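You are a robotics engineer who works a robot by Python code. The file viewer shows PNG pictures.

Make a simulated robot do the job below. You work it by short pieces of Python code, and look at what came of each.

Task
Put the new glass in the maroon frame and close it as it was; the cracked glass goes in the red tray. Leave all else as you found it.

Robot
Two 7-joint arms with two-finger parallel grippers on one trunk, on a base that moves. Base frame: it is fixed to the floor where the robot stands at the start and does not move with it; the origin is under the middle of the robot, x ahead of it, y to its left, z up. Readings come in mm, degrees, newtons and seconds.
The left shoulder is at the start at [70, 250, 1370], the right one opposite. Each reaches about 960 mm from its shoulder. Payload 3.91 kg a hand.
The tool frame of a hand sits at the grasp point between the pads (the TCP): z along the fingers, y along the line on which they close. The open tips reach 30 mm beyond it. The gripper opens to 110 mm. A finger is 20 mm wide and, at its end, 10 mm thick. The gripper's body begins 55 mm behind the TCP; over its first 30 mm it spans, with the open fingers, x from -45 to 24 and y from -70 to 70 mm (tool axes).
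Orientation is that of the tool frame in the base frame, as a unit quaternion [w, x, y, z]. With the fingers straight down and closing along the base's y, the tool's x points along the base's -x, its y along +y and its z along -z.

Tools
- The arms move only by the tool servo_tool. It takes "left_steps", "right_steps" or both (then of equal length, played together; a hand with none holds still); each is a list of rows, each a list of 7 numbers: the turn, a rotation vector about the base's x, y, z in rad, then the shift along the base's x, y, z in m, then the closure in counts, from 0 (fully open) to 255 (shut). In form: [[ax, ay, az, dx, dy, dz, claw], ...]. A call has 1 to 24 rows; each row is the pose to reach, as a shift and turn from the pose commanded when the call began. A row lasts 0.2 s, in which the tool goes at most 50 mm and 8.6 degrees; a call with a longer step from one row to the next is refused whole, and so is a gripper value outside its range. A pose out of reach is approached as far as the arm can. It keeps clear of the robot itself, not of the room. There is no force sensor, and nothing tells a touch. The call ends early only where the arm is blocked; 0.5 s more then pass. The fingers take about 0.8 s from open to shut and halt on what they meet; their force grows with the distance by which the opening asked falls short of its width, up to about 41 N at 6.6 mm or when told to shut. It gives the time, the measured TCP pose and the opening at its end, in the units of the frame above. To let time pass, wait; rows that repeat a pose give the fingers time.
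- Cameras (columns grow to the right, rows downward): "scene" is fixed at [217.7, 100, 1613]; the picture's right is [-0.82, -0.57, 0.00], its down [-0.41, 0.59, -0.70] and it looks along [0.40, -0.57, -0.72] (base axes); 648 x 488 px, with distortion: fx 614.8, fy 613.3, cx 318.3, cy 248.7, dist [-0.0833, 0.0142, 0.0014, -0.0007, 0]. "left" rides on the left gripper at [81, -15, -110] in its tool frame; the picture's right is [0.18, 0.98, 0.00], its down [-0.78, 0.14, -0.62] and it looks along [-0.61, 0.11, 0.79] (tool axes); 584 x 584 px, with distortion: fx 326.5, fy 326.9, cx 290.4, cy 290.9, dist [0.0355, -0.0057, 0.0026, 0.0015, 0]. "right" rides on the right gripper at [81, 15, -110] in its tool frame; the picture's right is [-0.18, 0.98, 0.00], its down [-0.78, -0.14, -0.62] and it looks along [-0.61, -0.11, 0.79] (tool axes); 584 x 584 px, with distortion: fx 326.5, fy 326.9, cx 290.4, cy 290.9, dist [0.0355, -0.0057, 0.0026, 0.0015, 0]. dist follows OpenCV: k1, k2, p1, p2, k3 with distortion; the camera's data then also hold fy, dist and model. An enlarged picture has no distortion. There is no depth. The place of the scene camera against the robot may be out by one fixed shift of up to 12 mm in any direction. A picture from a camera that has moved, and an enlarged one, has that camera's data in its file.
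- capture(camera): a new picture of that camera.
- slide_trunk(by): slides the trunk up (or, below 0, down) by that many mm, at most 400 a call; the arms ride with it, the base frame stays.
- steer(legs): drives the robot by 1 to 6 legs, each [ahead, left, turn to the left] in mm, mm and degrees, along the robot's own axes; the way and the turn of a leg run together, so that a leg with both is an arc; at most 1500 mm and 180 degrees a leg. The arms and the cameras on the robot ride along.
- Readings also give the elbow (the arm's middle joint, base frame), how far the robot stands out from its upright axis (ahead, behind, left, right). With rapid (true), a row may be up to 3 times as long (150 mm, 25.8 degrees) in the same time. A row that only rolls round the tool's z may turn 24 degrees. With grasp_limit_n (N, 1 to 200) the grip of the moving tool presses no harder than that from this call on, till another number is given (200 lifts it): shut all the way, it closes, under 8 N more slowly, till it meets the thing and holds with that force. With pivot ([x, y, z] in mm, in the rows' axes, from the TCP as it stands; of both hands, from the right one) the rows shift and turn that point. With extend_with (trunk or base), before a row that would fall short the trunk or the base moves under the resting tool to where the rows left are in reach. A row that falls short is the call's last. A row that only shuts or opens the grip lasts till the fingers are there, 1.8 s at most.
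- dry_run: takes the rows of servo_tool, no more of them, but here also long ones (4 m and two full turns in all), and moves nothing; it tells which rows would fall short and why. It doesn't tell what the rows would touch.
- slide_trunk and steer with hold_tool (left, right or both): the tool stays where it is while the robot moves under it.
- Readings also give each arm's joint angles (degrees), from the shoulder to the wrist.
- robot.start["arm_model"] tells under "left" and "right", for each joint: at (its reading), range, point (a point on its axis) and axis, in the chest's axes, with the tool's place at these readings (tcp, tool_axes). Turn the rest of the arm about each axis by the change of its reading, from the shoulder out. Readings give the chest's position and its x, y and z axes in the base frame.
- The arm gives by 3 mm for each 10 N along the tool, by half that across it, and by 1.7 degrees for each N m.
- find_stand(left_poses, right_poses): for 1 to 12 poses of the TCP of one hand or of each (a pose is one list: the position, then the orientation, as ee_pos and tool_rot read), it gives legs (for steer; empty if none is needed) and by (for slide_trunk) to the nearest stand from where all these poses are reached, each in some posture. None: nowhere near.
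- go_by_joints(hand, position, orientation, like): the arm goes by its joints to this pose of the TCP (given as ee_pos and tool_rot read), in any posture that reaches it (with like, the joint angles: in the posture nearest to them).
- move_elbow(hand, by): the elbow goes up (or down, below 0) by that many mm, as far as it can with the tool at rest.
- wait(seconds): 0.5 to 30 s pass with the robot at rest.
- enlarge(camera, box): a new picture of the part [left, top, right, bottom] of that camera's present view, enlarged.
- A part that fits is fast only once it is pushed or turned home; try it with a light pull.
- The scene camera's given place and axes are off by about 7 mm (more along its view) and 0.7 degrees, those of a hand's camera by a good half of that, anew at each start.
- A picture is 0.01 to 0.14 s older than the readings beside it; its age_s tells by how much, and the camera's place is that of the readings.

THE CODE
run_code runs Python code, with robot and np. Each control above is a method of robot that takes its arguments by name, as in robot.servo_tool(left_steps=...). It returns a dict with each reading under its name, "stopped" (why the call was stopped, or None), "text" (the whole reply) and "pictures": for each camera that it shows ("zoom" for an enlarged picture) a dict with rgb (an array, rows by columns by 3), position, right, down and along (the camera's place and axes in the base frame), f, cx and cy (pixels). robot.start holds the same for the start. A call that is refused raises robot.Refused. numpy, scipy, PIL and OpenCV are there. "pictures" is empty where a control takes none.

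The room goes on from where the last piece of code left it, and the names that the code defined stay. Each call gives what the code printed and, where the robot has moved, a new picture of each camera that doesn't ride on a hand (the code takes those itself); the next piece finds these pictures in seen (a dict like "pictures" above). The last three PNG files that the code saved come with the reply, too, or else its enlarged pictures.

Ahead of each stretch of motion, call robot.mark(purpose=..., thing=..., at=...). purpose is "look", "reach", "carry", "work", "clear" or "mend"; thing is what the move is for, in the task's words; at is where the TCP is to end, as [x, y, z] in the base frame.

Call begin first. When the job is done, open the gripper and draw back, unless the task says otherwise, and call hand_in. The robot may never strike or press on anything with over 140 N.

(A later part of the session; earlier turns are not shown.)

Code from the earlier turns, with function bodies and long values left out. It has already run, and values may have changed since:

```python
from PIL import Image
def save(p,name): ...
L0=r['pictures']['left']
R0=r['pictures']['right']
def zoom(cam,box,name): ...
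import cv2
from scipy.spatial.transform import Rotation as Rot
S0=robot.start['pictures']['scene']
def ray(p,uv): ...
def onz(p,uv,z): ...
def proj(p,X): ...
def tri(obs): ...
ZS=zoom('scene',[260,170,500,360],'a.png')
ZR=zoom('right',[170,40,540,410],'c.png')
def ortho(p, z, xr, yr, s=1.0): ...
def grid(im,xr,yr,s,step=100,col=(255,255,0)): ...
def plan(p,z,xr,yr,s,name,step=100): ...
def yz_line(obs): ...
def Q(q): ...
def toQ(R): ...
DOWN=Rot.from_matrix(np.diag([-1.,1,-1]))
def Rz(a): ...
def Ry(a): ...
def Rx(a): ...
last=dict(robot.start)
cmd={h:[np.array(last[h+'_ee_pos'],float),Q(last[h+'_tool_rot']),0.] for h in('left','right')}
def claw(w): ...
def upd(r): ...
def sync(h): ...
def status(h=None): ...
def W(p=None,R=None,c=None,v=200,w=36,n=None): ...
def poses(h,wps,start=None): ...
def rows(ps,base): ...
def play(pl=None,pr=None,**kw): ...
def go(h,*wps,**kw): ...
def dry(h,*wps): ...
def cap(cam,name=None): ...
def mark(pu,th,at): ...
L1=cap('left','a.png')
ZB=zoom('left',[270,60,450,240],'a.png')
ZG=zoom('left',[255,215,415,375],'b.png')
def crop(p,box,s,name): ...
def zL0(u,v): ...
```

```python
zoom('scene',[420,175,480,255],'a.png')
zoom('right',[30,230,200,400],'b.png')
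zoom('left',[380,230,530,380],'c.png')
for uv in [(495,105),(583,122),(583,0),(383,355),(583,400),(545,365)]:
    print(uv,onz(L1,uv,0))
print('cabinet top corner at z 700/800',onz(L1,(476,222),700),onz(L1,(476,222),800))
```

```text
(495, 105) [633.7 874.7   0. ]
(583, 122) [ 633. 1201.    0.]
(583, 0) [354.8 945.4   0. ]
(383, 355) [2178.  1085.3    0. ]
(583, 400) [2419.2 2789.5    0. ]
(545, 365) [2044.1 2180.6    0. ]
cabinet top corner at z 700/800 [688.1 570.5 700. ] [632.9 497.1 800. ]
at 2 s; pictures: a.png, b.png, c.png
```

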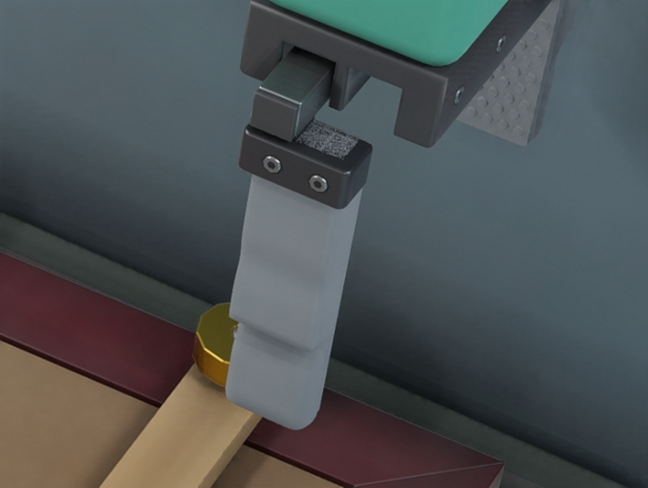

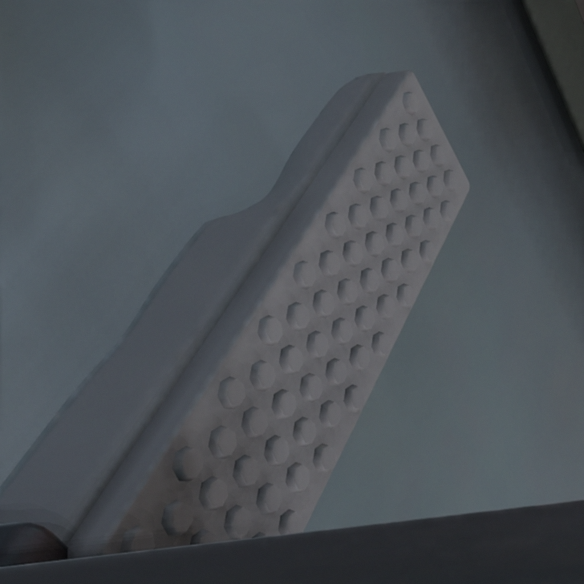

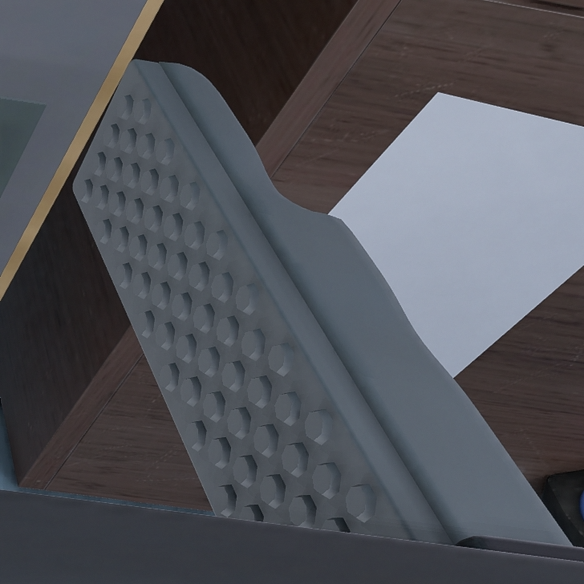

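```python
def toolpose(h): return np.array(last[h+'_ee_pos'],float),Q(last[h+'_tool_rot'])
def shot(cam,box=None,name=None):
    r=robot.capture(camera=cam) if box is None else robot.enlarge(camera=cam,box=[int(b) for b in box])
    p=dict(r['pictures'][cam if box is None else 'zoom']); p['cam']=cam
    if cam!='scene':
        if cam+'_ee_pos' in r: upd({k:v for k,v in r.items() if k not in('stopped','text')})
        p['tp'],p['tR']=toolpose(cam); p['w']=last[cam+'_gripper_width']
    if name: save(p,name)
    return p
tips={}
for h in('left','right'):
    p=shot(h); w=p['w']/2
    ims=[]
    for s in(-1,1):
        X=p['tp']+p['tR'].apply([[10,s*w,30],[-10,s*w,30]])
        uv=proj(p,X); c=uv.mean(0)
        z=shot(h,[c[0]-40,c[1]-40,c[0]+40,c[1]+40]); tips[h,s]=z
        im=z['rgb'].copy(); im=np.clip(im*1.5,0,255).astype('uint8')
        for q in proj(z,X): cv2.drawMarker(im,(int(round(q[0])),int(round(q[1]))),(255,0,0),0,12,1)
        print(h,s,proj(z,X)); ims.append(im)
    Image.fromarray(np.hstack(ims)).save(h+'.png')
    print(h,p['tR'].inv().apply(p['position']-p['tp']),[np.round(p['tR'].inv().apply(p[k]),4).tolist() for k in('right','down','along')])
```

```text
left -1 [[291.4 152.9]
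 [300.8 432.7]]
left 1 [[353.2 175.1]
 [244.5 415.5]]
left [  77.9  -15.3 -111.7] [[0.1776, 0.9841, -0.0007], [-0.7765, 0.1397, -0.6144], [-0.6046, 0.1097, 0.789]]
right -1 [[241.  176.3]
 [348.  414.3]]
right 1 [[300.8 154.2]
 [290.4 431.2]]
right [  79.7   14.  -111.1] [[-0.1779, 0.984, -0.0018], [-0.7756, -0.1414, -0.6152], [-0.6056, -0.108, 0.7883]]
at 2 s; pictures: left.png, right.png
```

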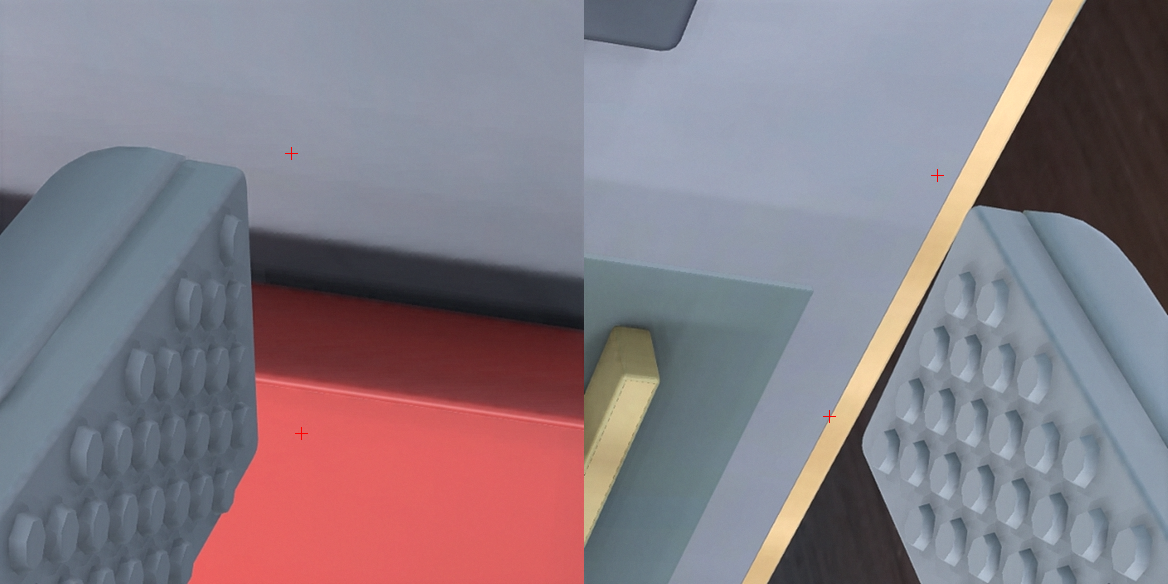

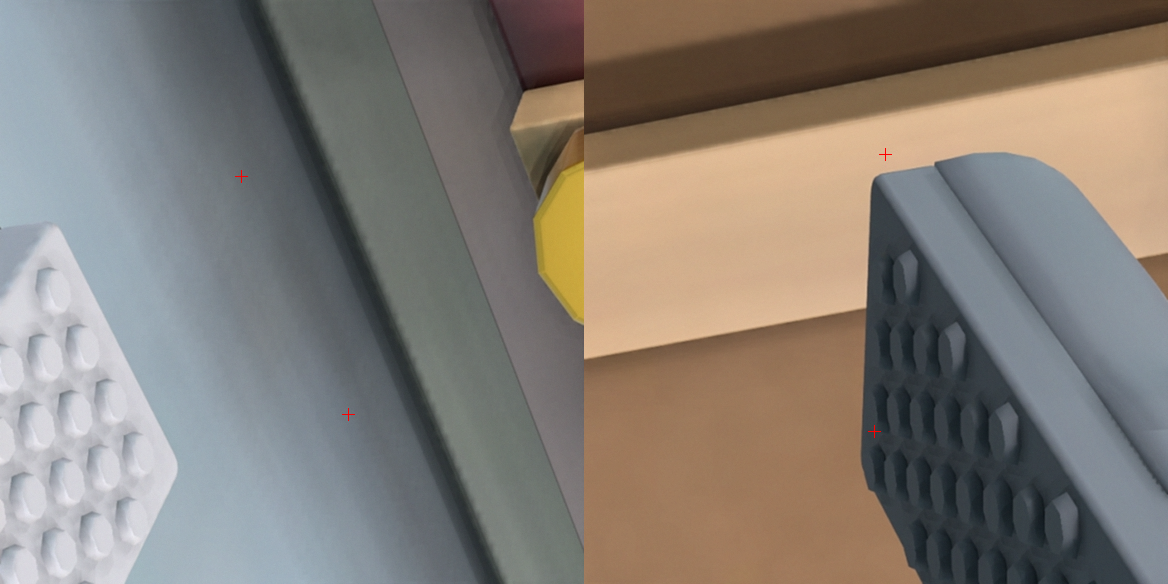

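```python
scr={}
ims=[]
for h,cs in(('left',[(75,352),(189,364),(433,392),(526,403)]),('right',[(22,434),(104,423),(376,393),(506,382)])):
    row=[]
    for i,c in enumerate(cs):
        z=shot(h,[c[0]-22,c[1]-22,c[0]+22,c[1]+22]) if False else shot(h,[max(0,c[0]-30),c[1]-30,max(0,c[0]-30)+60,c[1]+30]); scr[h,i]=z
        row.append(cv2.resize(np.clip(z['rgb']*1.5,0,255).astype('uint8'),(292,292),interpolation=cv2.INTER_AREA))
    ims.append(np.hstack(row))
Image.fromarray(np.vstack(ims)).save('a.png')
```

```text
at 2 s; pictures: a.png
```

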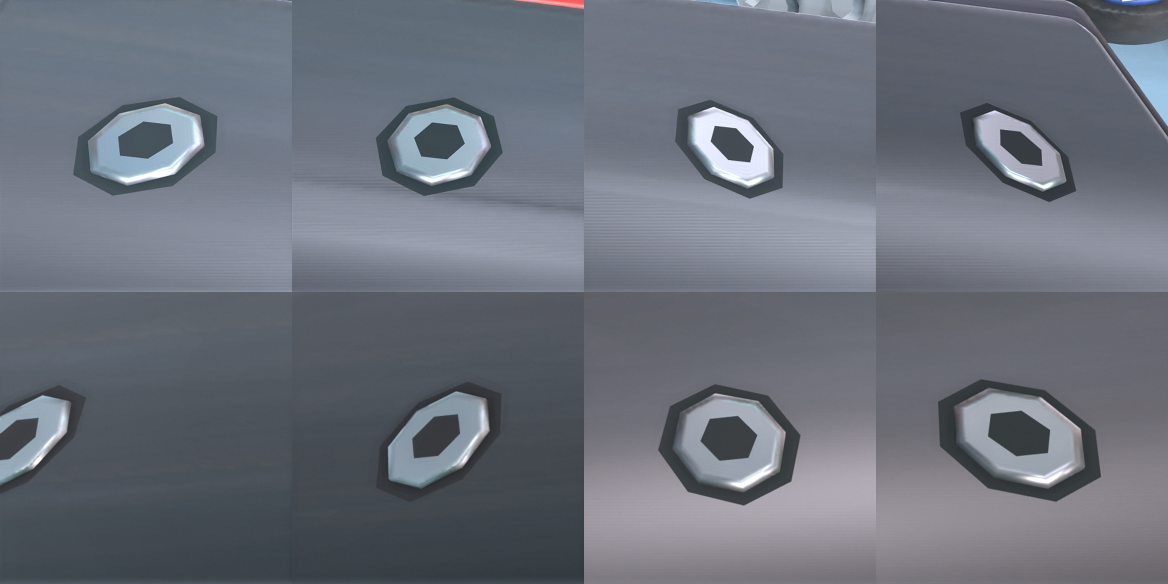

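```python
r=robot.capture(camera='left'); print([k for k in r]); print(r['text']); print({k:(np.round(v,4).tolist() if k!='model' else v) for k,v in r['pictures']['left'].items() if k!='rgb'})
print(L1['position'],L0['position'],R0['position'],shot('right')['position'])
r=robot.dry_run(left_steps=[[0,0,0,0,0,0,0]]); print({k:v for k,v in r.items() if k!='pictures'})
print(last['left_ee_pos'],last['left_tool_rot'])
```

```text
['stopped', 'text', 'taken', 'pictures']
taken
{'position': [374.5, 153.7, 1268.1], 'right': [-0.1737, 0.9844, -0.027], 'down': [0.679, 0.1396, 0.7207], 'along': [0.7133, 0.1069, -0.6927], 'f': 326.5, 'cx': 290.4, 'cy': 290.9, 'fy': 326.9, 'dist': [0.0355, -0.0057, 0.0026, 0.0015, 0.0], 'model': 'radial', 'age_s': 0.03}
[ 374.5  153.7 1268.1] [ 464.8  -33.2 1197.2] [ 356.8 -525.2 1155.3] [ 356.5 -524.9 1155.8]
{'stopped': None, 'text': 'every row is in reach', 'every row is in reach': ''}
[467.9, 168.6, 1168.9] [0.073, 0.001, 0.997, -0.001]
at 2 s; pictures: scene
```

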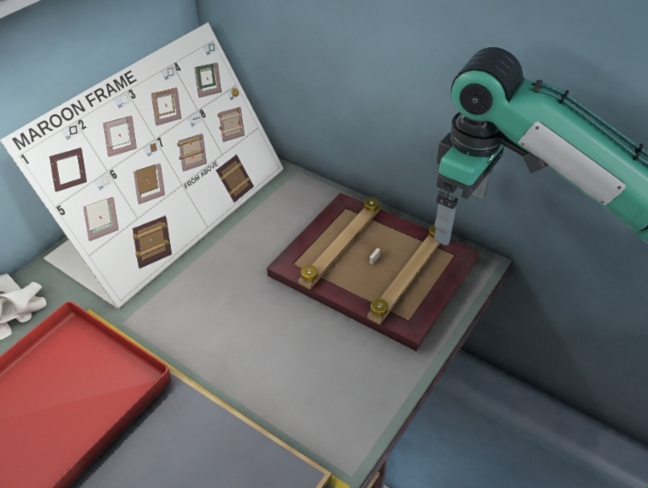

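```python
from scipy.optimize import least_squares
def camR(p):
    M=np.array([p['right'],p['down'],p['along']],float).T; return Rot.from_matrix(M)
def nrm(p,uv):
    K=np.array([[p['f'],0,p['cx']],[0,p.get('fy',p['f']),p['cy']],[0,0,1.]])
    d=p.get('dist'); d=np.zeros(5) if d is None else np.array(d,float)
    return cv2.undistortPoints(np.array([[uv]],float),K,d)[0,0]
MG={}
for h,p in(('left',L0),('right',R0)):
    tp=np.array(robot.start[h+'_ee_pos']);tR=Q(robot.start[h+'_tool_rot'])
    s=-1 if h=='left' else 1
    Rn=Rot.from_matrix(np.array([[-0.1778*s,0.984,0],[-0.776,-0.1405*s,-0.6148],[-0.6051,-0.1088*s,0.7886]]).T)
    MG[h]=(np.array([81.,15*s,-110]),Rn)
    print(h,((tR.inv()*camR(p))*Rn.inv()).as_rotvec(degrees=True)*10)
padobs=[('left',-1,10,(245,168)),('left',-1,-10,(259,445)),('left',1,10,(392,205)),('left',1,-10,(277,445)),
('right',-1,10,(53,222)),('right',-1,-10,(179,468)),('right',1,10,(289,175)),('right',1,-10,(277,470))]
padobs=[(h,s,x,nrm(tips[h,s],uv),tips[h,s]['w']) for h,s,x,uv in padobs]
sc=[('left',0,(145.5,140)),('left',1,(439-292,140.5)),('left',2,(732-584,144)),('left',3,(1020.5-876,147)),
('right',1,(436-292,436-292)),('right',2,(728.5-584,437.5-292)),('right',3,(1019-876,433-292))]
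scobs=[(h,i,nrm(scr[h,i],(u*2+.5,v*2+.5))) for h,i,(u,v) in sc]
def mount(h,x): return MG[h][0]+x[:3],Rot.from_rotvec(np.radians(x[3:6]))*MG[h][1]
def pj(m,X):
    c=m[1].inv().apply(np.array(X,float)-m[0]); return c[...,:2]/c[...,2:]
def gres(x):
    M={'left':mount('left',x[0:6]),'right':mount('right',x[6:12])}
    d,hw,zt,xs,y1,y2,zs=x[12:19]; r=[]
    for h,s,xx,n,w in padobs: r+=list((pj(M[h],(np.sign(xx)*hw,s*(w/2+d),zt))-n)*326/0.4)
    for h,i,n in scobs: r+=list((pj(M[h],(xs,[-y2,-y1,y1,y2][i],zs))-n)*326/0.2)
    r+=list(x[0:3]/4)+list(x[3:6]/0.4)+list(x[6:9]/4)+list(x[9:12]/0.4)+[(d-1)/1.5,(hw-10)/0.5,(zt-30)/0.5,(xs-24)/3]
    return np.array(r)
x0=np.r_[np.zeros(12),1,10,30,24,25,45,-60]
s=least_squares(gres,x0); np.set_printoptions(precision=2,suppress=True,linewidth=160)
print(s.x); print(np.sqrt(np.diag(np.linalg.inv(s.jac.T@s.jac)))); print(s.fun); XC=s.x.copy()
```

```text
left [-0.7 -1.3 -0.4]
right [-0.5 -0.7 -0. ]
[ -1.2   -0.65  -1.54  -0.05  -0.06  -0.07  -3.81   5.32   6.71   0.01  -0.07  -0.08   3.15  10.12  29.92  24.18  26.48  48.23 -67.79]
[1.28 0.32 2.03 0.05 0.26 0.07 1.23 0.41 1.92 0.07 0.26 0.09 0.82 0.16 0.5  0.69 0.44 0.78 1.44]
[-0.29 -0.15 -0.69  1.11  0.03 -0.24  0.92 -0.56  0.39 -0.2   0.39  0.19 -0.72  0.41 -0.21 -0.57 -0.02 -0.3   0.17  0.09  0.08 -0.15 -0.23  0.36 -0.1  -0.22
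  0.1   0.49  0.05 -0.26 -0.3  -0.16 -0.38 -0.13 -0.16 -0.17 -0.95  1.33  1.68  0.03 -0.18 -0.19  1.43  0.24 -0.16  0.06]
at 2 s; pictures: none, as the robot has not moved
```

```python
def fix(p,h=None):
    h=h or p.get('cam')
    if h=='scene' or h is None: return p
    q=dict(p); g=p.get('given') or (np.array(p['position'],float),camR(p)); q['given']=g; q['cam']=h
    tR=g[1]*MG[h][1].inv(); tp=g[0]-tR.apply(MG[h][0])
    m=mount(h,XC[0:6] if h=='left' else XC[6:12])
    R=(tR*m[1]).as_matrix(); q['position']=tp+tR.apply(m[0]); q['right'],q['down'],q['along']=R.T
    q['cp'],q['cR']=tp,tR
    return q
_shot=shot
LOG=[]
def shot(cam,box=None,name=None):
    p=fix(_shot(cam,box,name))
    if cam!='scene' and box is None: LOG.append((cam,p['tp'],p['cp'],cmd[cam][0].copy(),p['tR'].inv().apply(p['cp']-p['tp'])))
    return p
def look(cam,X,half=40,name=None,p=None):
    p=p or shot(cam); c=proj(p,X)[0]
    H,Wd=p['rgb'].shape[:2]
    l=int(np.clip(c[0]-half,0,Wd-2*half)); t=int(np.clip(c[1]-half,0,H-2*half))
    return shot(cam,[l,t,l+2*half,t+2*half],name)
ZRf=fix(ZR,'right')
for n,a,b in [('nut near-left',(320.5,347),(515,260)),('nut far right',(300.5,86),(162.5,502)),('corner near-left',(417,445),(557,56)),('corner near-right',(577,210),(27,176)),('tab',(309,213),(304,392))]:
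    print(n,tri([(ZS,a),(ZRf,b)]))
A1=shot('right',[170,40,540,410]); A1t=shot('right',[330,255,390,315],'b.png')
A1n=[shot('right',b) for b in([464,174,524,234],[204,222,264,282],[243,324,303,384])]
mark('reach','maroon frame',(436,-419,1044))
r=robot.steer(legs=[[0,120,0]]); upd(r); print(r['text'])
for h in cmd: sync(h)
A2=shot('right',None,'a.png')
```

```text
nut near-left (array([ 466.45, -400.69,  936.57]), [8.086992321374021, 8.086992321374114])
nut far right (array([ 580.62, -574.04,  947.4 ]), [6.477388121192422, 6.477388121192564])
corner near-left (array([ 397.06, -387.51,  911.66]), [8.263707473208331, 8.263707473208104])
corner near-right (array([ 401.  , -600.71,  913.39]), [9.731994634552352, 9.73199463455219])
tab (array([ 525.25, -490.29,  933.34]), [7.132122245860558, 7.132122245860709])
clock: 3.1
left_ee_pos: [468.3, 282.1, 1170.0]
left_tool_rot: [0.072, 0.001, 0.997, 0.002]
left_gripper_width: 110.3
left_joint angles: [71.8, 45.4, -71.3, 127.7, 74.8, -100.3, 77.7]
left_elbow: [350.3, 640.9, 1285.1]
right_ee_pos: [435.9, -425.0, 1042.2]
right_tool_rot: [-0.001, 0.0, 1.0, 0.002]
right_gripper_width: 109.9
right_joint angles: [-0.7, 48.1, 14.7, 108.5, 51.5, -112.2, 4.7]
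right_elbow: [87.1, -430.8, 1109.6]
trunk travel left (down, up): [-806.0, 134.0]
robot x, y, heading: [-1.6, 118.8, 0.3]
stands out: [505.0, 290.0, 594.0, 630.0]
chest position: [4.2, 112.1, 1371.0]
chest axes: [[1.0, 0.0002, -0.0029], [-0.0002, 1.0, 0.004], [0.0029, -0.004, 1.0]]
at 3 s; pictures: scene, b.png, a.png
```

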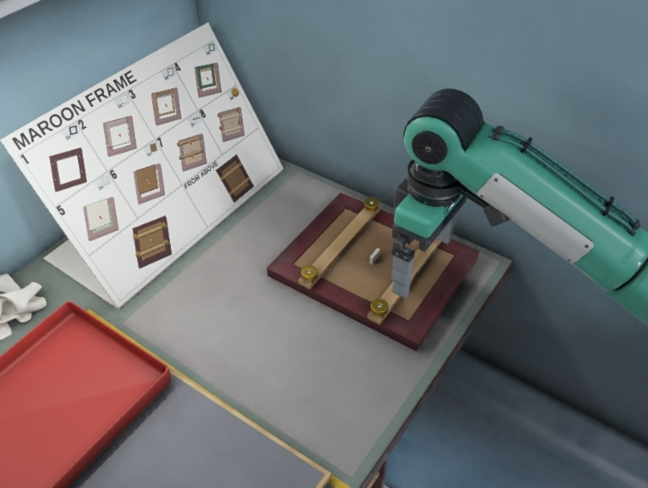

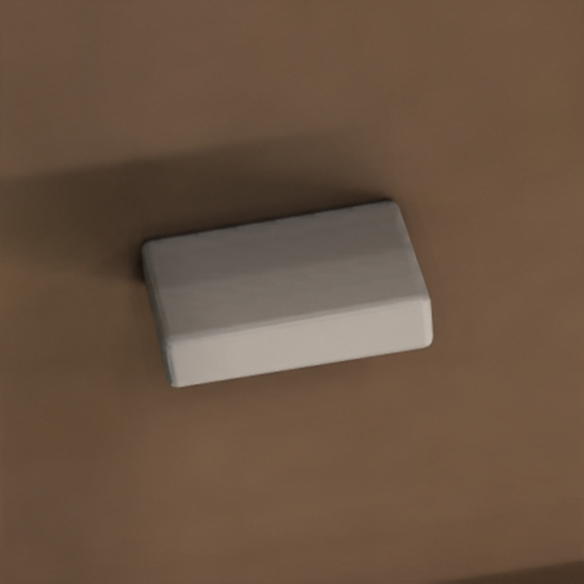

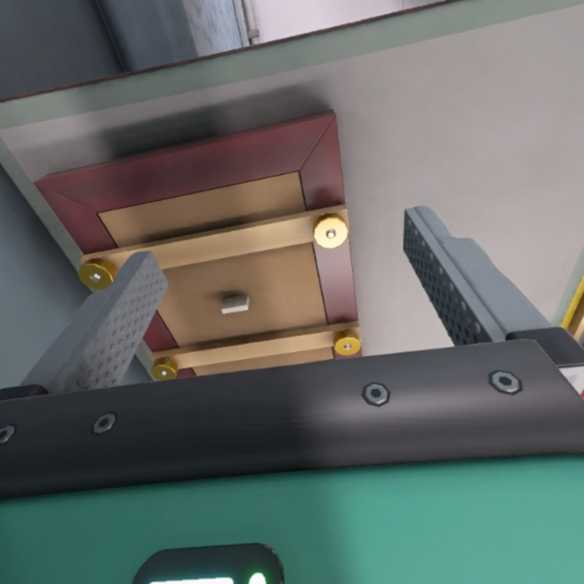

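```python
A2t=shot('right',[205,273,265,333]); A2n=[shot('right',b) for b in([300,201,360,261],[66,245,126,305],[134,341,194,401],[317,314,377,374])]
def tile(ps,name,sz=292,cols=4,g=1.0):
    ims=[cv2.resize(np.clip(p['rgb']*g,0,255).astype('uint8'),(sz,sz),interpolation=cv2.INTER_AREA) for p in ps]
    while len(ims)%cols: ims.append(np.zeros_like(ims[0]))
    Image.fromarray(np.vstack([np.hstack(ims[i:i+cols]) for i in range(0,len(ims),cols)])).save(name)
tile(A1n+[A1t]+A2n[:3]+[A2t],'a.png')
A2z=shot('right',[20,70,380,430],'b.png')
print(LOG)
```

```text
[('right', array([ 435.9, -425. , 1042.2]), array([ 437.64, -425.96, 1043.35]), array([ 435.9, -425. , 1042.2]), array([-1.74, -0.96, -1.16]))]
at 3 s; pictures: a.png, b.png
```

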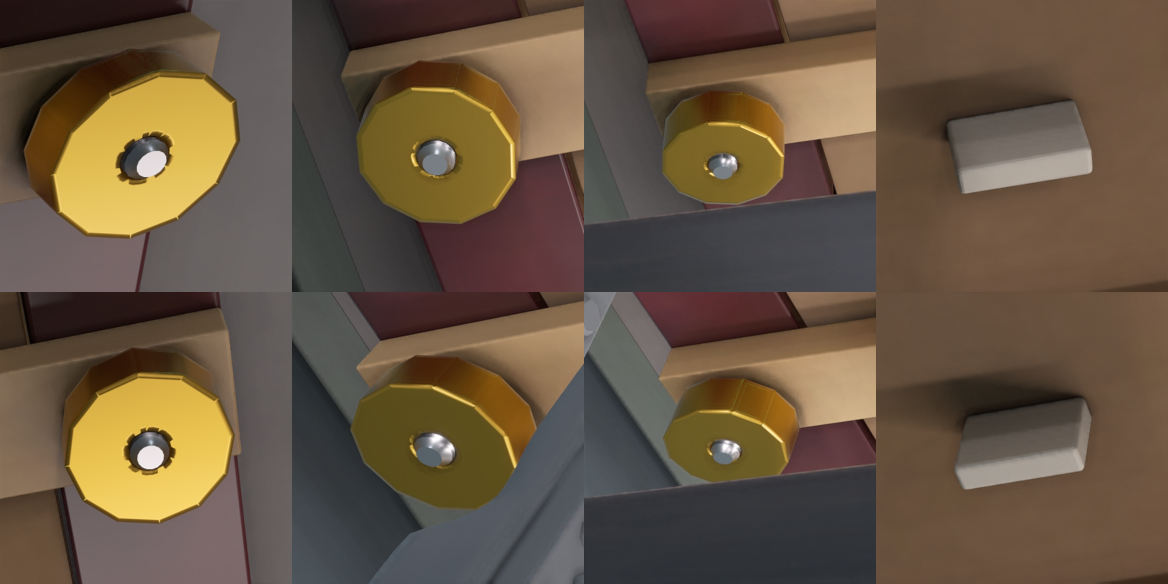

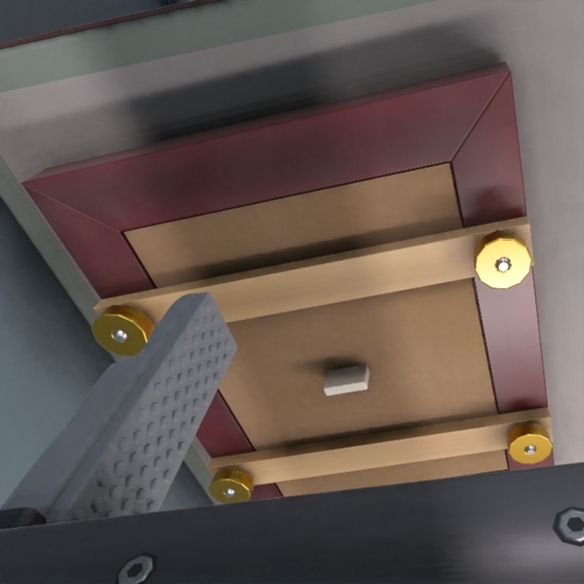

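```python
def T(u,v,sz=292): return ((u%sz+.5)*584/sz-.5,(v%sz+.5)*584/sz-.5)
P={}
for n,a,b in [('NL',(A1n[0],T(151,164)),(A2n[0],T(151,457))),('NR',(A1n[1],T(435,163)),(A2n[1],T(430,454))),('FR',(A1n[2],T(722,171)),(A2n[2],T(722,456))),
 ('tab top FR',(A1t,T(962,194)),(A2t,T(963,490))),('tab top FL',(A1t,T(1093,172)),(A2t,T(1085,469))),('tab top NR',(A1t,T(958,169)),(A2t,T(955,467))),('tab bot NL',(A1t,T(1075,100)),(A2t,T(1085,397))),
 ('c NL',(A1,(557,56)),(A2z,(510,70))),('c NR',(A1,(27,176)),(A2z,(23,184))),('i NL',(A1,(468,154)),(A2z,(452,161))),('i NR',(A1,(114,228)),(A2z,(121,232))),('c NL bot',(A1,(532,52)),(A2z,(504,64)))]:
    P[n],e=tri([a,b]); print(n,P[n],np.round(e,2))
print('table corner',tri([(fix(R0,'right'),(120,75)),(S0,(511,261))]))
print('FL',onz(A2z,(530,451),P['NL'][2]))
```

```text
NL [ 479.88 -396.23  931.57] [0.1 0.1]
NR [ 484.11 -586.26  932.68] [0.23 0.23]
FR [ 606.95 -582.72  933.61] [0. 0.]
tab top FR [ 546.57 -501.38  923.73] [0.02 0.02]
tab top FL [ 546.3  -477.78  922.96] [0.02 0.02]
tab top NR [ 541.67 -501.59  922.58] [0.03 0.03]
tab bot NL [ 541.03 -477.92  907.88] [0.01 0.01]
c NL [ 405.79 -383.66  908.44] [0.01 0.01]
c NR [ 411.73 -601.93  909.59] [0.33 0.33]
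i NL [ 437.05 -412.1   907.34] [0.11 0.11]
i NR [ 440.3  -570.36  910.89] [0.24 0.24]
c NL bot [ 406.07 -384.32  890.99] [0.31 0.31]
table corner (array([ 355.2 , -641.02,  878.96]), [7.962331141004522, 7.9623311410043955])
FL [ 603.59 -393.43  931.57]
at 3 s; pictures: none, as the robot has not moved
```

```python
def csync(h):
    p=shot(h); cmd[h][0]=p['cp'].copy(); cmd[h][1]=p['cR']; return p
def rep(h):
    p=shot(h)
    print(h,'cam',p['cp'],'cam-cmd',p['cp']-cmd[h][0],'read-cmd',p['tp']-cmd[h][0],'rot',(p['cR']*cmd[h][1].inv()).as_rotvec(degrees=True),'w',p['w'],'j',last[h+'_joint angles'],'t',last['clock']); return p
csync('left');csync('right')
HOME=np.array([543.8,-489.7]);HOMEYAW=1.25
Rtab=Rz(-90+HOMEYAW)*DOWN
mark('reach','maroon frame',(544,-490,941))
go('right',W((543.8,-489.7,985),Rtab,claw(36),w=42))
B1=rep('right'); save(B1,'a.png'); status()
B1t=look('right',(543.8,-489.7,920),45,'b.png',B1)
```

```text
right cam [ 541.86 -486.26  986.61] cam-cmd [-1.94  3.44  1.61] read-cmd [-2.1  3.6  0.9] rot [-0.17  0.29  0.1 ] w 35.8 j [19.0, 47.0, -0.6, 79.8, 44.9, -101.5, 81.4] t 6.4
left pos [468.0, 285.4, 1170.0] err [-1.08  4.53 -0.25] roterr [-0.23  0.12 -0.1 ] w 110.3 j [71.7, 45.5, -71.3, 127.8, 74.8, -100.3, 77.8] elb [350.2, 641.3, 1285.8]
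right pos [541.7, -486.1, 985.9] err [-2.1  3.6  0.9] roterr [-0.08  0.24  0.05] w 35.8 j [19.0, 47.0, -0.6, 79.8, 44.9, -101.5, 81.4] elb [179.4, -422.1, 1118.2]
t 6.4 stopped None out [598.0, 290.0, 598.0, 649.0] chest [5.3, 116.7, 1371.4]
at 6 s; pictures: scene, a.png, b.png
```

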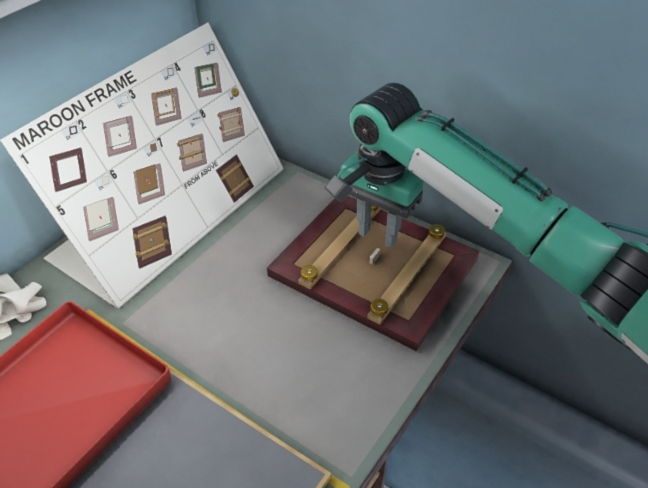

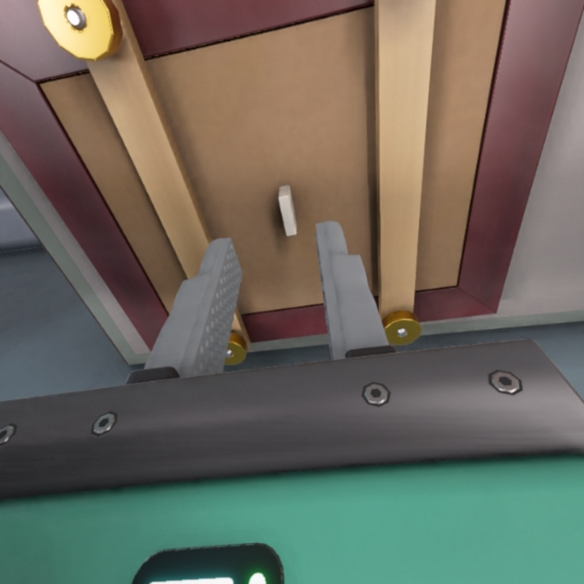

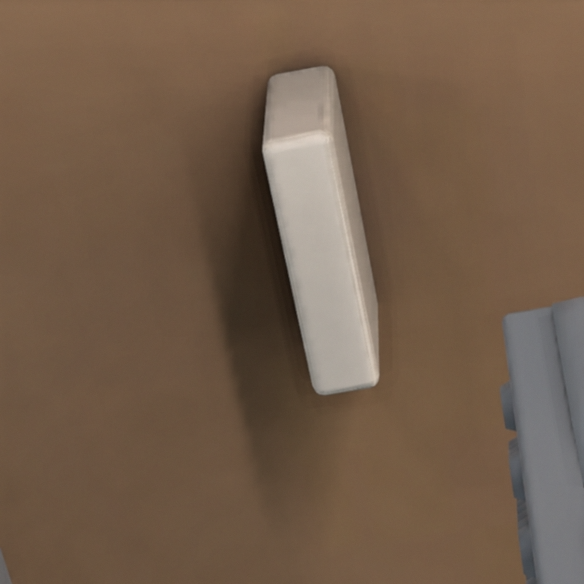

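```python
B1n=[shot('right',b) for b in([44,0,104,60],[201,321,261,381],[372,301,432,361])]
tp=[shot('right',b) for b in([195,220,275,300],[285,205,365,285])]
tile(B1n,'a.png',cols=3,sz=389); tile(tp,'b.png',sz=584,cols=2,g=1.4)
for uv in [(263,147),(333,137),(380,386),(316,396)]: print(onz(B1t,uv,923))
```

```text
[ 543.5  -474.83  923.  ]
[ 549.28 -474.86  923.  ]
[ 549.84 -497.94  923.  ]
[ 544.11 -498.07  923.  ]
at 6 s; pictures: a.png, b.png
```

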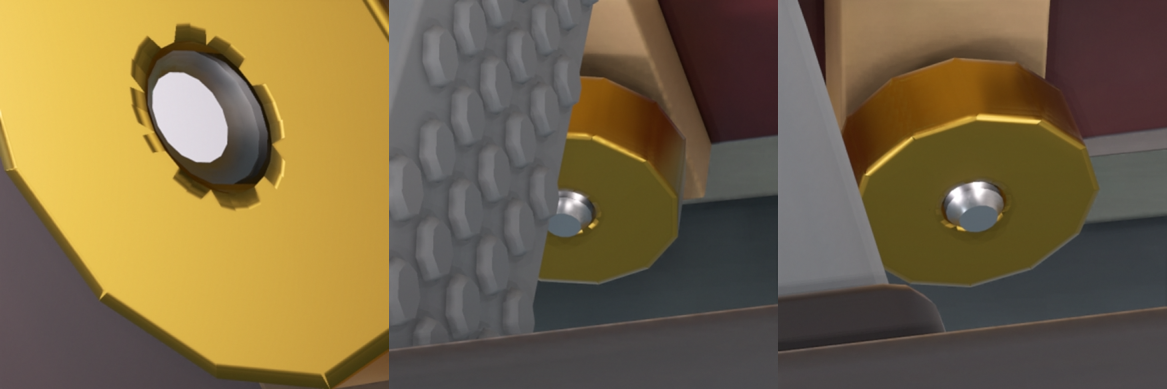

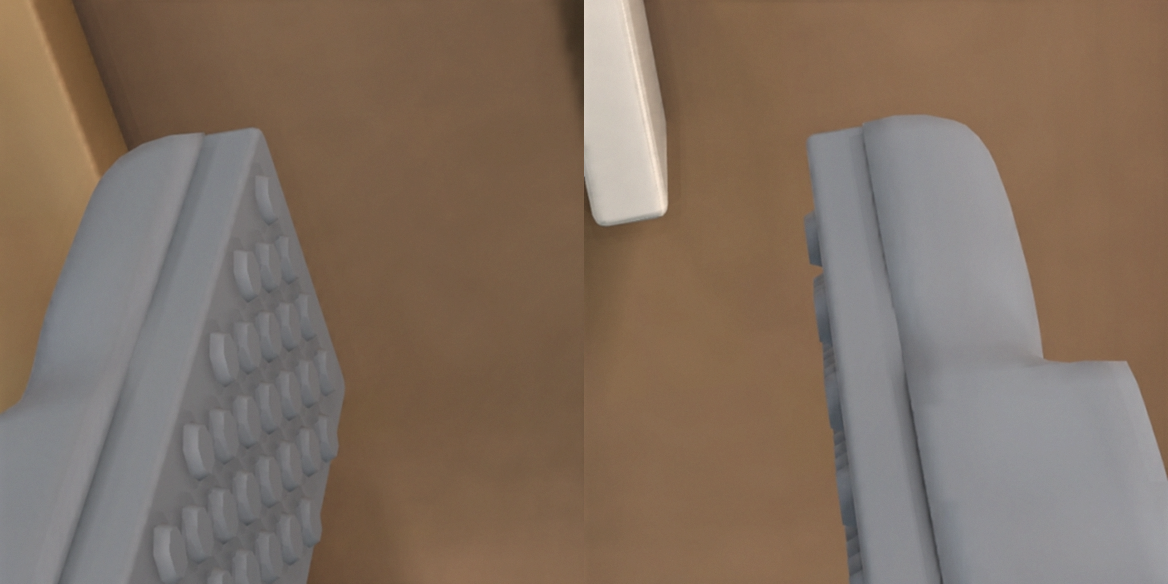

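```python
padobs+= [('right',-1,10,nrm(tp[0],(261,127)),35.8),('right',-1,-10,nrm(tp[0],(346,388)),35.8),('right',1,10,nrm(tp[1],(807-584,136)),35.8)]
OBS=[]  # (name, picture, uv)
def ob(n,p,uv): OBS.append((n,p,uv))
for n,a,b in [('NL',(A1n[0],T(151,164)),(A2n[0],T(151,457))),('NR',(A1n[1],T(435,163)),(A2n[1],T(430,454))),('FR',(A1n[2],T(722,171)),(A2n[2],T(722,456))),
 ('tFR',(A1t,T(962,194)),(A2t,T(963,490))),('tFL',(A1t,T(1093,172)),(A2t,T(1085,469))),('tNR',(A1t,T(958,169)),(A2t,T(955,467)))]:
    ob(n,*a);ob(n,*b)
ob('NL',B1n[0],T(190,117,389));ob('NR',B1n[1],T(564,225,389));ob('FR',B1n[2],T(977,218,389))
ob('tFR',B1t,(380,386));ob('tFL',B1t,(333,137));ob('tNR',B1t,(316,396))
def bundle(show=True):
    global XC
    names=sorted({o[0] for o in OBS}); vk=lambda p:(p['cam'],)+tuple(np.round(p['cp'],1)); views=sorted({vk(o[1]) for o in OBS})
    X0=np.concatenate([tri([(fix(p),uv) for n2,p,uv in OBS if n2==n])[0] for n in names])
    pre=[(names.index(n),views.index(vk(p)),p['cam'],p['cp'],p['cR'],nrm(p,uv)) for n,p,uv in OBS]
    nn=len(names)
    def res(x):
        r=list(gres(x[:19])); M={'left':mount('left',x[0:6]),'right':mount('right',x[6:12])}
        X=x[19:19+3*nn].reshape(-1,3); V=x[19+3*nn:].reshape(-1,6)
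        for i,j,h,cp,cR,n in pre:
            Xt=(Rot.from_rotvec(np.radians(V[j,3:]))*cR).inv().apply(X[i]-cp-V[j,:3])
            r+=list((pj(M[h],Xt)-n)*326/0.3)
        r+=list(V[:,:3].ravel()/0.6)+list(V[:,3:].ravel()/0.08)
        return np.array(r)
    s=least_squares(res,np.r_[XC,X0,np.zeros(6*len(views))]); XC=s.x[:19].copy()
    X=dict(zip(names,s.x[19:19+3*nn].reshape(-1,3)))
    if show:
        print(XC);print(np.sqrt(np.diag(np.linalg.inv(s.jac.T@s.jac)))[:19]);print('cost',2*s.cost,len(s.fun)-len(s.x))
        for n in names: print(n,X[n])
        print(s.x[19+3*nn:].reshape(-1,6))
    return X
PX=bundle()
for uv in [(263,147),(333,137),(380,386),(316,396)]: print(onz(fix(B1t),uv,PX['tFR'][2]))
```

```text
[ -4.08   0.15   3.45  -0.01  -0.07  -0.02  -6.58   4.25  11.32  -0.06  -0.07  -0.17   1.01   9.77  29.77  23.78  25.27  46.06 -64.76]
[0.49 0.19 0.68 0.05 0.18 0.06 0.46 0.24 0.67 0.06 0.17 0.08 0.16 0.07 0.49 0.46 0.19 0.32 0.65]
cost 30.83716747365736 51
FR [ 610.71 -583.11  927.67]
NL [ 481.78 -396.72  927.98]
NR [ 487.01 -586.55  927.56]
tFL [ 548.79 -478.06  918.5 ]
tFR [ 549.47 -501.41  918.53]
tNR [ 543.75 -501.54  918.38]
[[-0.35  0.36  0.08  0.03  0.01 -0.02]
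 [ 0.09  0.11 -0.32  0.02  0.03  0.03]
 [ 0.26 -0.47  0.24 -0.04 -0.02  0.01]]
[ 542.8  -477.58  918.53]
[ 548.58 -477.6   918.53]
[ 549.18 -500.66  918.53]
[ 543.46 -500.79  918.53]
at 6 s; pictures: none, as the robot has not moved
```

```python
HOME=np.array([546.3,-489.5]);HOMEYAW=1.55
Rtab=Rz(-90+HOMEYAW)*DOWN
csync('right')
mark('reach','maroon frame',(546,-489,936))
go('right',W((*HOME,936),Rtab,claw(22),v=90))
B2=rep('right'); 
B2t=look('right',(*HOME,912),50,'a.png',B2)
for h,p in(('L',ZB),):
    q=fix(p,'left'); print(tri([(fix(L0,'left'),zL0(418,245)),(q,(97,456))]),tri([(fix(L0,'left'),zL0(447,274)),(q,(99,493))]))
print(tri([(fix(L0,'left'),zL0(519,401)),(fix(ZG,'left'),(402,196))]))
```

```text
right cam [ 546.86 -488.53  934.15] cam-cmd [ 0.56  0.97 -1.85] read-cmd [ 0.1  0.5 -1.1] rot [ 0.26  0.1  -0.17] w 21.8 j [18.6, 44.5, -2.0, 73.9, 43.0, -95.5, 78.8] t 7.4
(array([589.37, 192.64, 903.49]), [2.275328234635829, 2.2753282346358223]) (array([589.31, 193.67, 930.96]), [0.9339880417158843, 0.9339880417159531])
(array([673.31, 304.68, 913.95]), [0.8372577941278884, 0.8372577941280944])
at 7 s; pictures: scene, a.png
```

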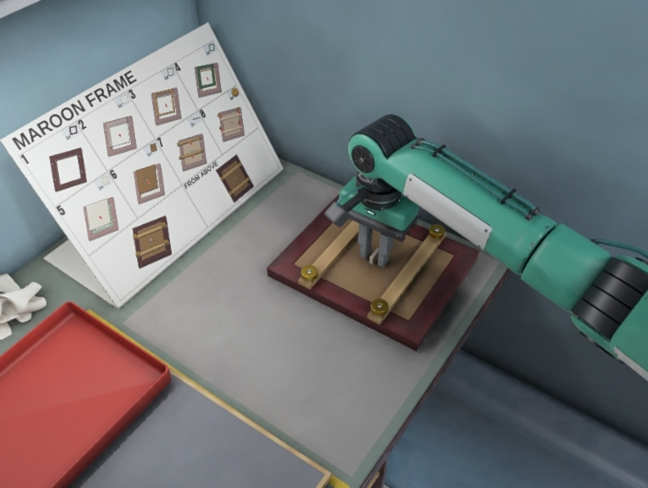

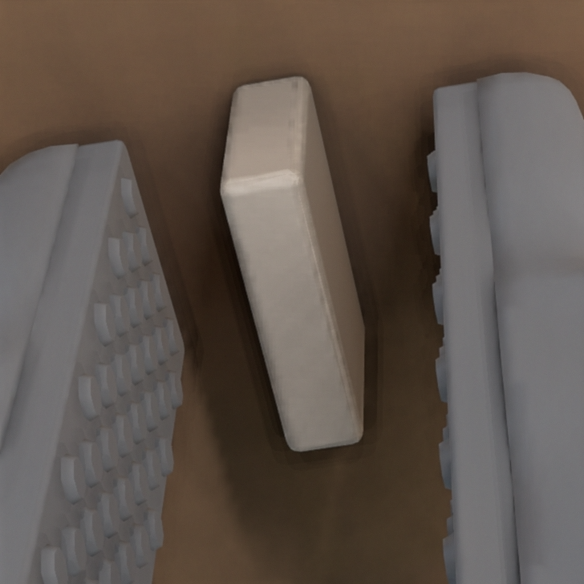

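```python
go('right',W(c=255,n=1))
print(last['right_gripper_width'])
mark('carry','maroon frame',(498,-40,948))
go('right',W((HOME[0]-1,HOME[1]+1,944),v=40),W((HOME[0]-6,HOME[1]+12,975),v=90))
B3=rep('right'); save(B3,'a.png')
L1f=fix(L1,'left')
plan(L1f,897,(350,900),(-200,400),1.5,'b.png',50)
for uv in [(30,201),(237,229),(240,235),(20,213)]: print(uv,onz(L1f,uv,897),onz(L1f,uv,925))
```

```text
5.1
right cam [ 540.51 -476.24  975.73] cam-cmd [0.21 1.26 0.73] read-cmd [-0.4  3.7  0.6] rot [ 0.36  0.19 -0.16] w 5.1 j [17.7, 45.8, -0.1, 80.9, 44.5, -101.1, 82.1] t 9.8
(30, 201) [ 662.11 -144.84  897.  ] [ 640.59 -122.13  925.  ]
(237, 229) [653.49 118.   897.  ] [632.62 120.72 925.  ]
(240, 235) [662.8  122.68 897.  ] [641.23 125.05 925.  ]
(20, 213) [ 684.19 -164.89  897.  ] [ 660.99 -140.66  925.  ]
at 10 s; pictures: scene, a.png, b.png
```

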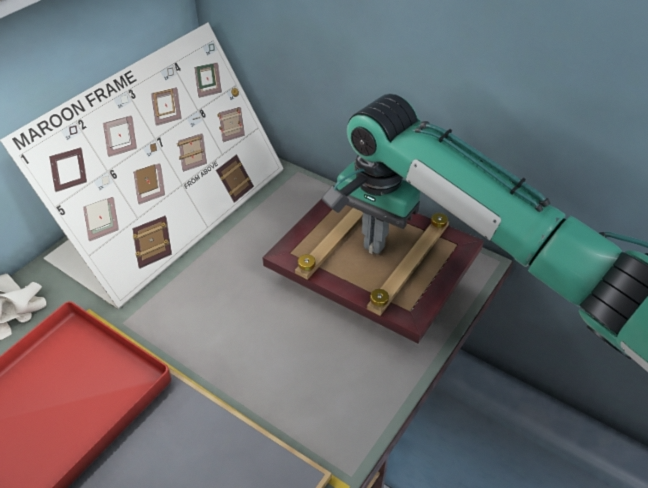

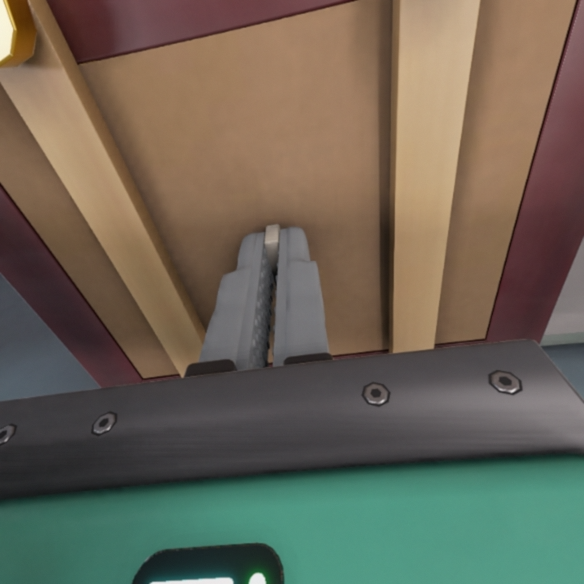

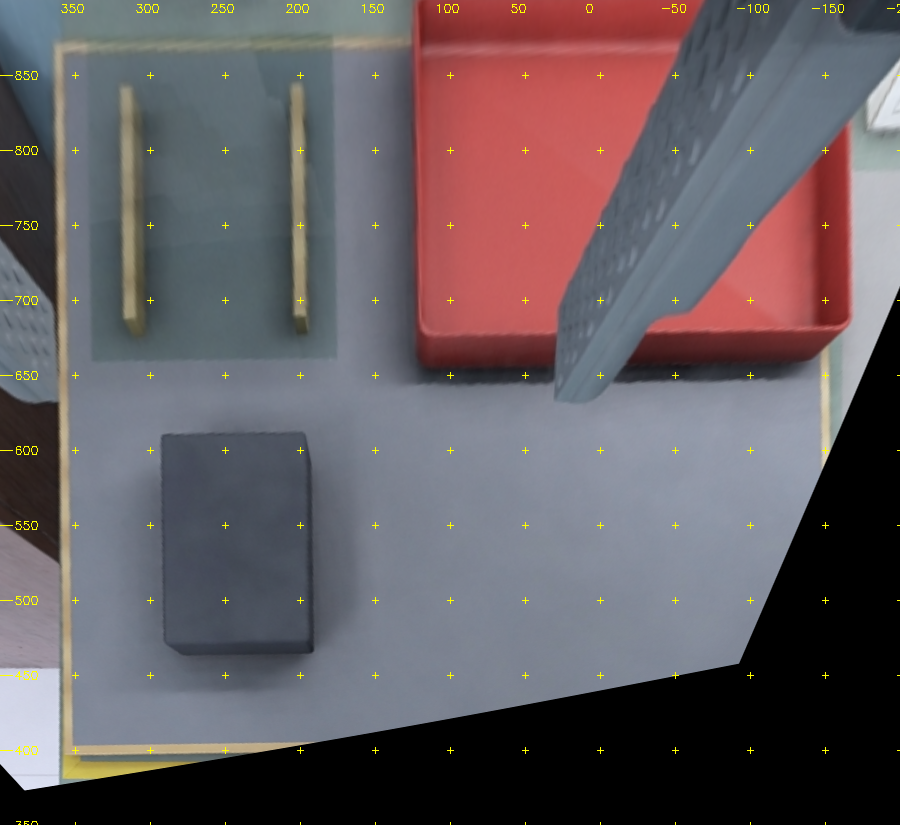

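```python
def curve(pts,v=200,a=400):
    # smooth path through pts (corner cutting), with eased speed; returns points per row
    P=[np.array(p,float) for p in pts]
    for _ in range(3):
        N=[P[0]]
        for i in range(len(P)-1):
            d=P[i+1]-P[i];L=np.linalg.norm(d); t=min(0.25,22/(L+1e-9)/(2**_))
            if i>0:N.append(P[i]+t*d)
            if i<len(P)-2:N.append(P[i+1]-t*d)
        P=N+[P[-1]]
    P=np.array(P);s=np.r_[0,np.cumsum(np.linalg.norm(np.diff(P,axis=0),axis=1))];L=s[-1]
    v=min(v,np.sqrt(L*a)); Tt=L/v+v/a; n=max(1,int(np.ceil(Tt/.2))); t=np.arange(1,n+1)*Tt/n; ta=v/a
    S=np.where(t<ta,.5*a*t*t,np.where(t>Tt-ta,L-.5*a*(Tt-t)**2,v*(t-ta/2)))
    return np.stack([np.interp(S,s,P[:,k]) for k in range(3)],1),S/L
def path(h,pts,R=None,c=None,v=200,a=400,start=None,rspan=(0,1),cspan=(0,1),w=38):
    p0,R0_,c0=start or cmd[h]
    R=R0_ if R is None else R; c=c0 if c is None else c
    rv=(R*R0_.inv()).as_rotvec()
    while True:
        X,f=curve([p0]+list(pts),v,a); n=len(X); t=np.arange(1,n+1)/n
        tr=np.clip((t-rspan[0])/(rspan[1]-rspan[0]),0,1); tc=np.clip((t-cspan[0])/(cspan[1]-cspan[0]),0,1)
        if np.degrees(np.linalg.norm(rv))*np.max(np.diff(np.r_[0,tr]))<=w*.2: break
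        v*=.9;a*=.85
    return [(X[i],Rot.from_rotvec(rv*tr[i])*R0_,c0+(c-c0)*tc[i]) for i in range(n)]
def mv(h,pts,R=None,c=None,kw={},**k):
    return play(**{('pl' if h=='left' else 'pr'):path(h,pts,R,c,**k)},**kw)
WORK=np.array([508.,-38.])
mark('carry','maroon frame',(508,-38,945))
mv('right',[(508,-330,975),(508,-38,975),(508,-38,954)],Rz(-90)*DOWN,v=170,a=250)
B4=rep('right'); save(B4,'a.png')
L2=shot('left',None,'b.png')
```

```text
right cam [506.18 -34.81 957.01] cam-cmd [-1.82  3.19  3.01] read-cmd [-1.2  2.7  2.1] rot [0.16 0.11 0.06] w 5.1 j [29.7, 27.5, -46.0, 106.2, 41.0, -105.2, 140.4] t 13.8
at 14 s; pictures: scene, a.png, b.png
```

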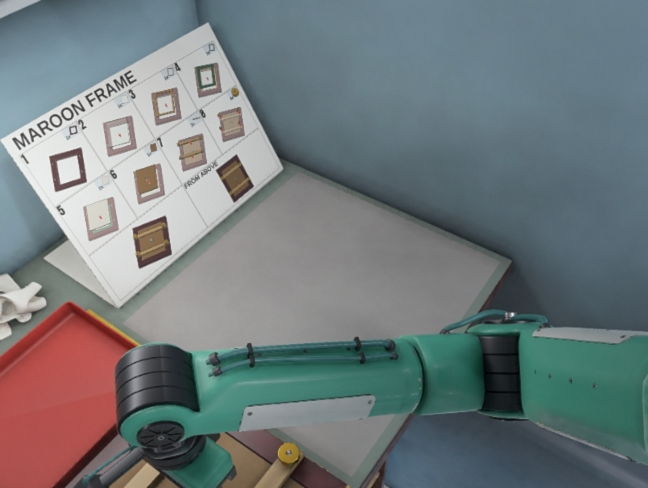

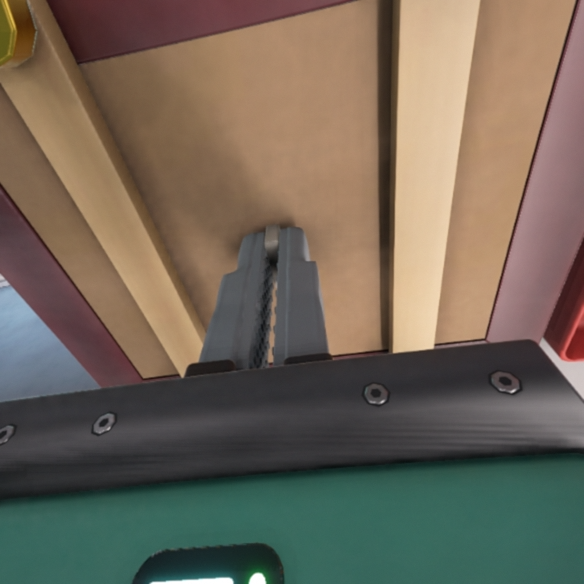

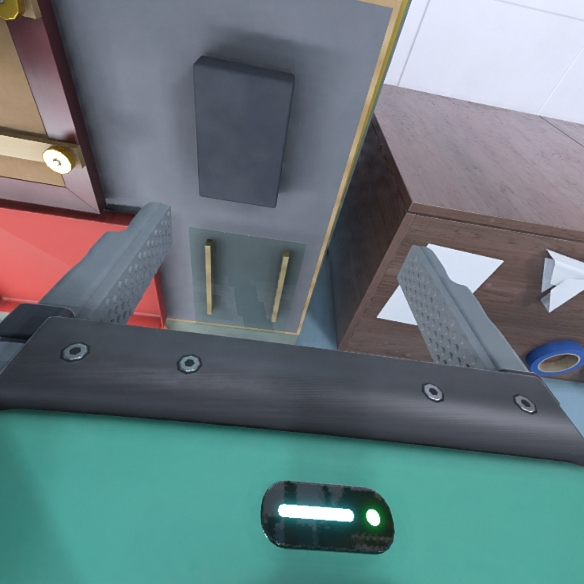

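```python
ZB2=shot('left',[160,45,330,215],'a.png'); ZG2=shot('left',[175,210,320,355],'b.png'); ZC2=shot('left',[350,0,430,80],'c.png')
```

```text
at 14 s; pictures: a.png, b.png, c.png
```

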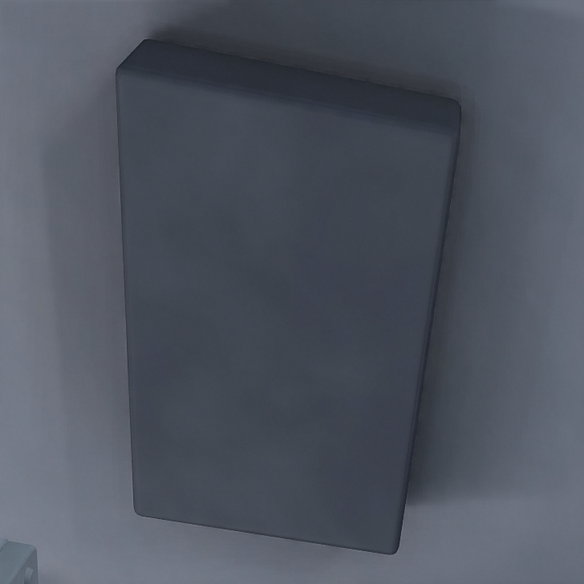

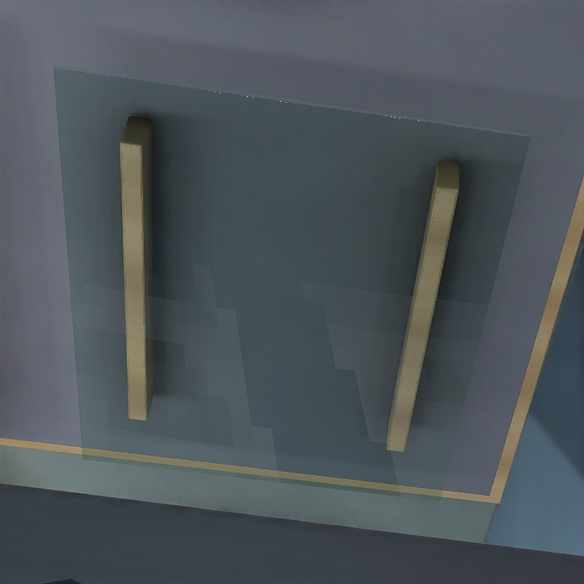

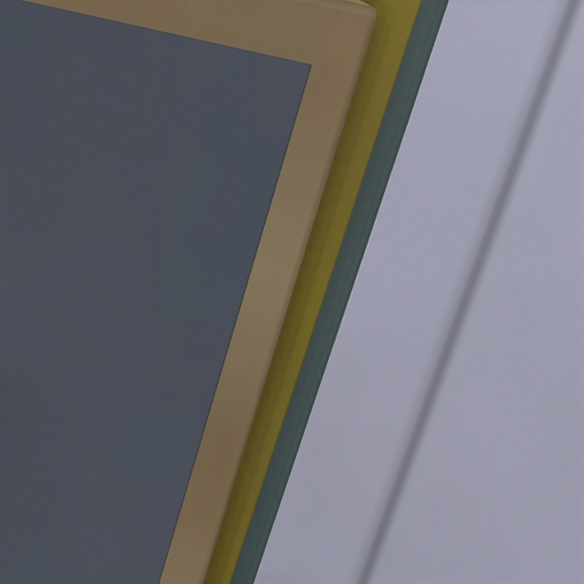

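```python
ZBf,ZGf=fix(ZB,'left'),fix(ZG,'left')
G={}
for n,a,b in [('blk bot NR',(173,73),(146,38)),('blk bot NL',(453,126),(462,100)),('blk top FR',(98,495),(135,516)),('blk top FL',(331,531),(398,556)),('blk top NL',(479,164),(457,138)),('blk top NR',(181,106),(116,69))]:
    G[n],e=tri([(ZBf,a),(ZB2,b)]); print(n,G[n],np.round(e,2))
for n,a,b in [('gl NR',(85,93),(54,67)),('gl NL',(494,154),(531,136)),('gl FR',(29,427),(82,459)),('gl FL',(341,462),(441,498)),('stick R top F',(85,393),(138,419)),('stick L top F',(308,420),(396,451)),('stick R top N',(134,158),(131,143)),('stick L top N',(406,196),(447,190)),('stick R bot N',(136,132),(139,116)),('stick L bot N',(403,171),(450,161)),('board FL inner',(375,457),(491,496))]:
    G[n],e=tri([(ZGf,a),(ZG2,b)]); print(n,G[n],np.round(e,2))
print(tri([(L1f,(520.5,37.5)),(ZC2,(312,65))]))
```

```text
blk bot NR [466.04 192.35 886.19] [1.4 1.4]
blk bot NL [463.94 282.06 888.23] [1.24 1.24]
blk top FR [594.59 194.53 923.65] [1.12 1.12]
blk top FL [594.03 284.47 922.05] [1.28 1.28]
blk top NL [464.07 281.43 924.29] [0.83 0.83]
blk top NR [465.05 192.7  924.13] [1.03 1.03]
gl NR [652.25 175.44 907.7 ] [1.07 1.07]
gl NL [650.14 334.62 907.47] [1.48 1.48]
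gl FR [860.94 178.44 909.14] [0.86 0.86]
gl FL [858.86 338.27 907.38] [1.15 1.15]
stick R top F [832.45 202.13 905.67] [1.02 1.02]
stick L top F [833.88 313.94 903.37] [0.86 0.86]
stick R top N [682.96 199.4  903.65] [1.27 1.27]
stick L top N [682.17 311.04 903.07] [0.81 0.81]
stick R bot N [681.31 199.53 889.91] [1. 1.]
stick L bot N [680.93 311.38 888.6 ] [1.11 1.11]
board FL inner [877.82 364.87 887.78] [0.66 0.66]
(array([402.53, 356.2 , 888.35]), [1.235518863666024, 1.2355188636660495])
at 14 s; pictures: none, as the robot has not moved
```

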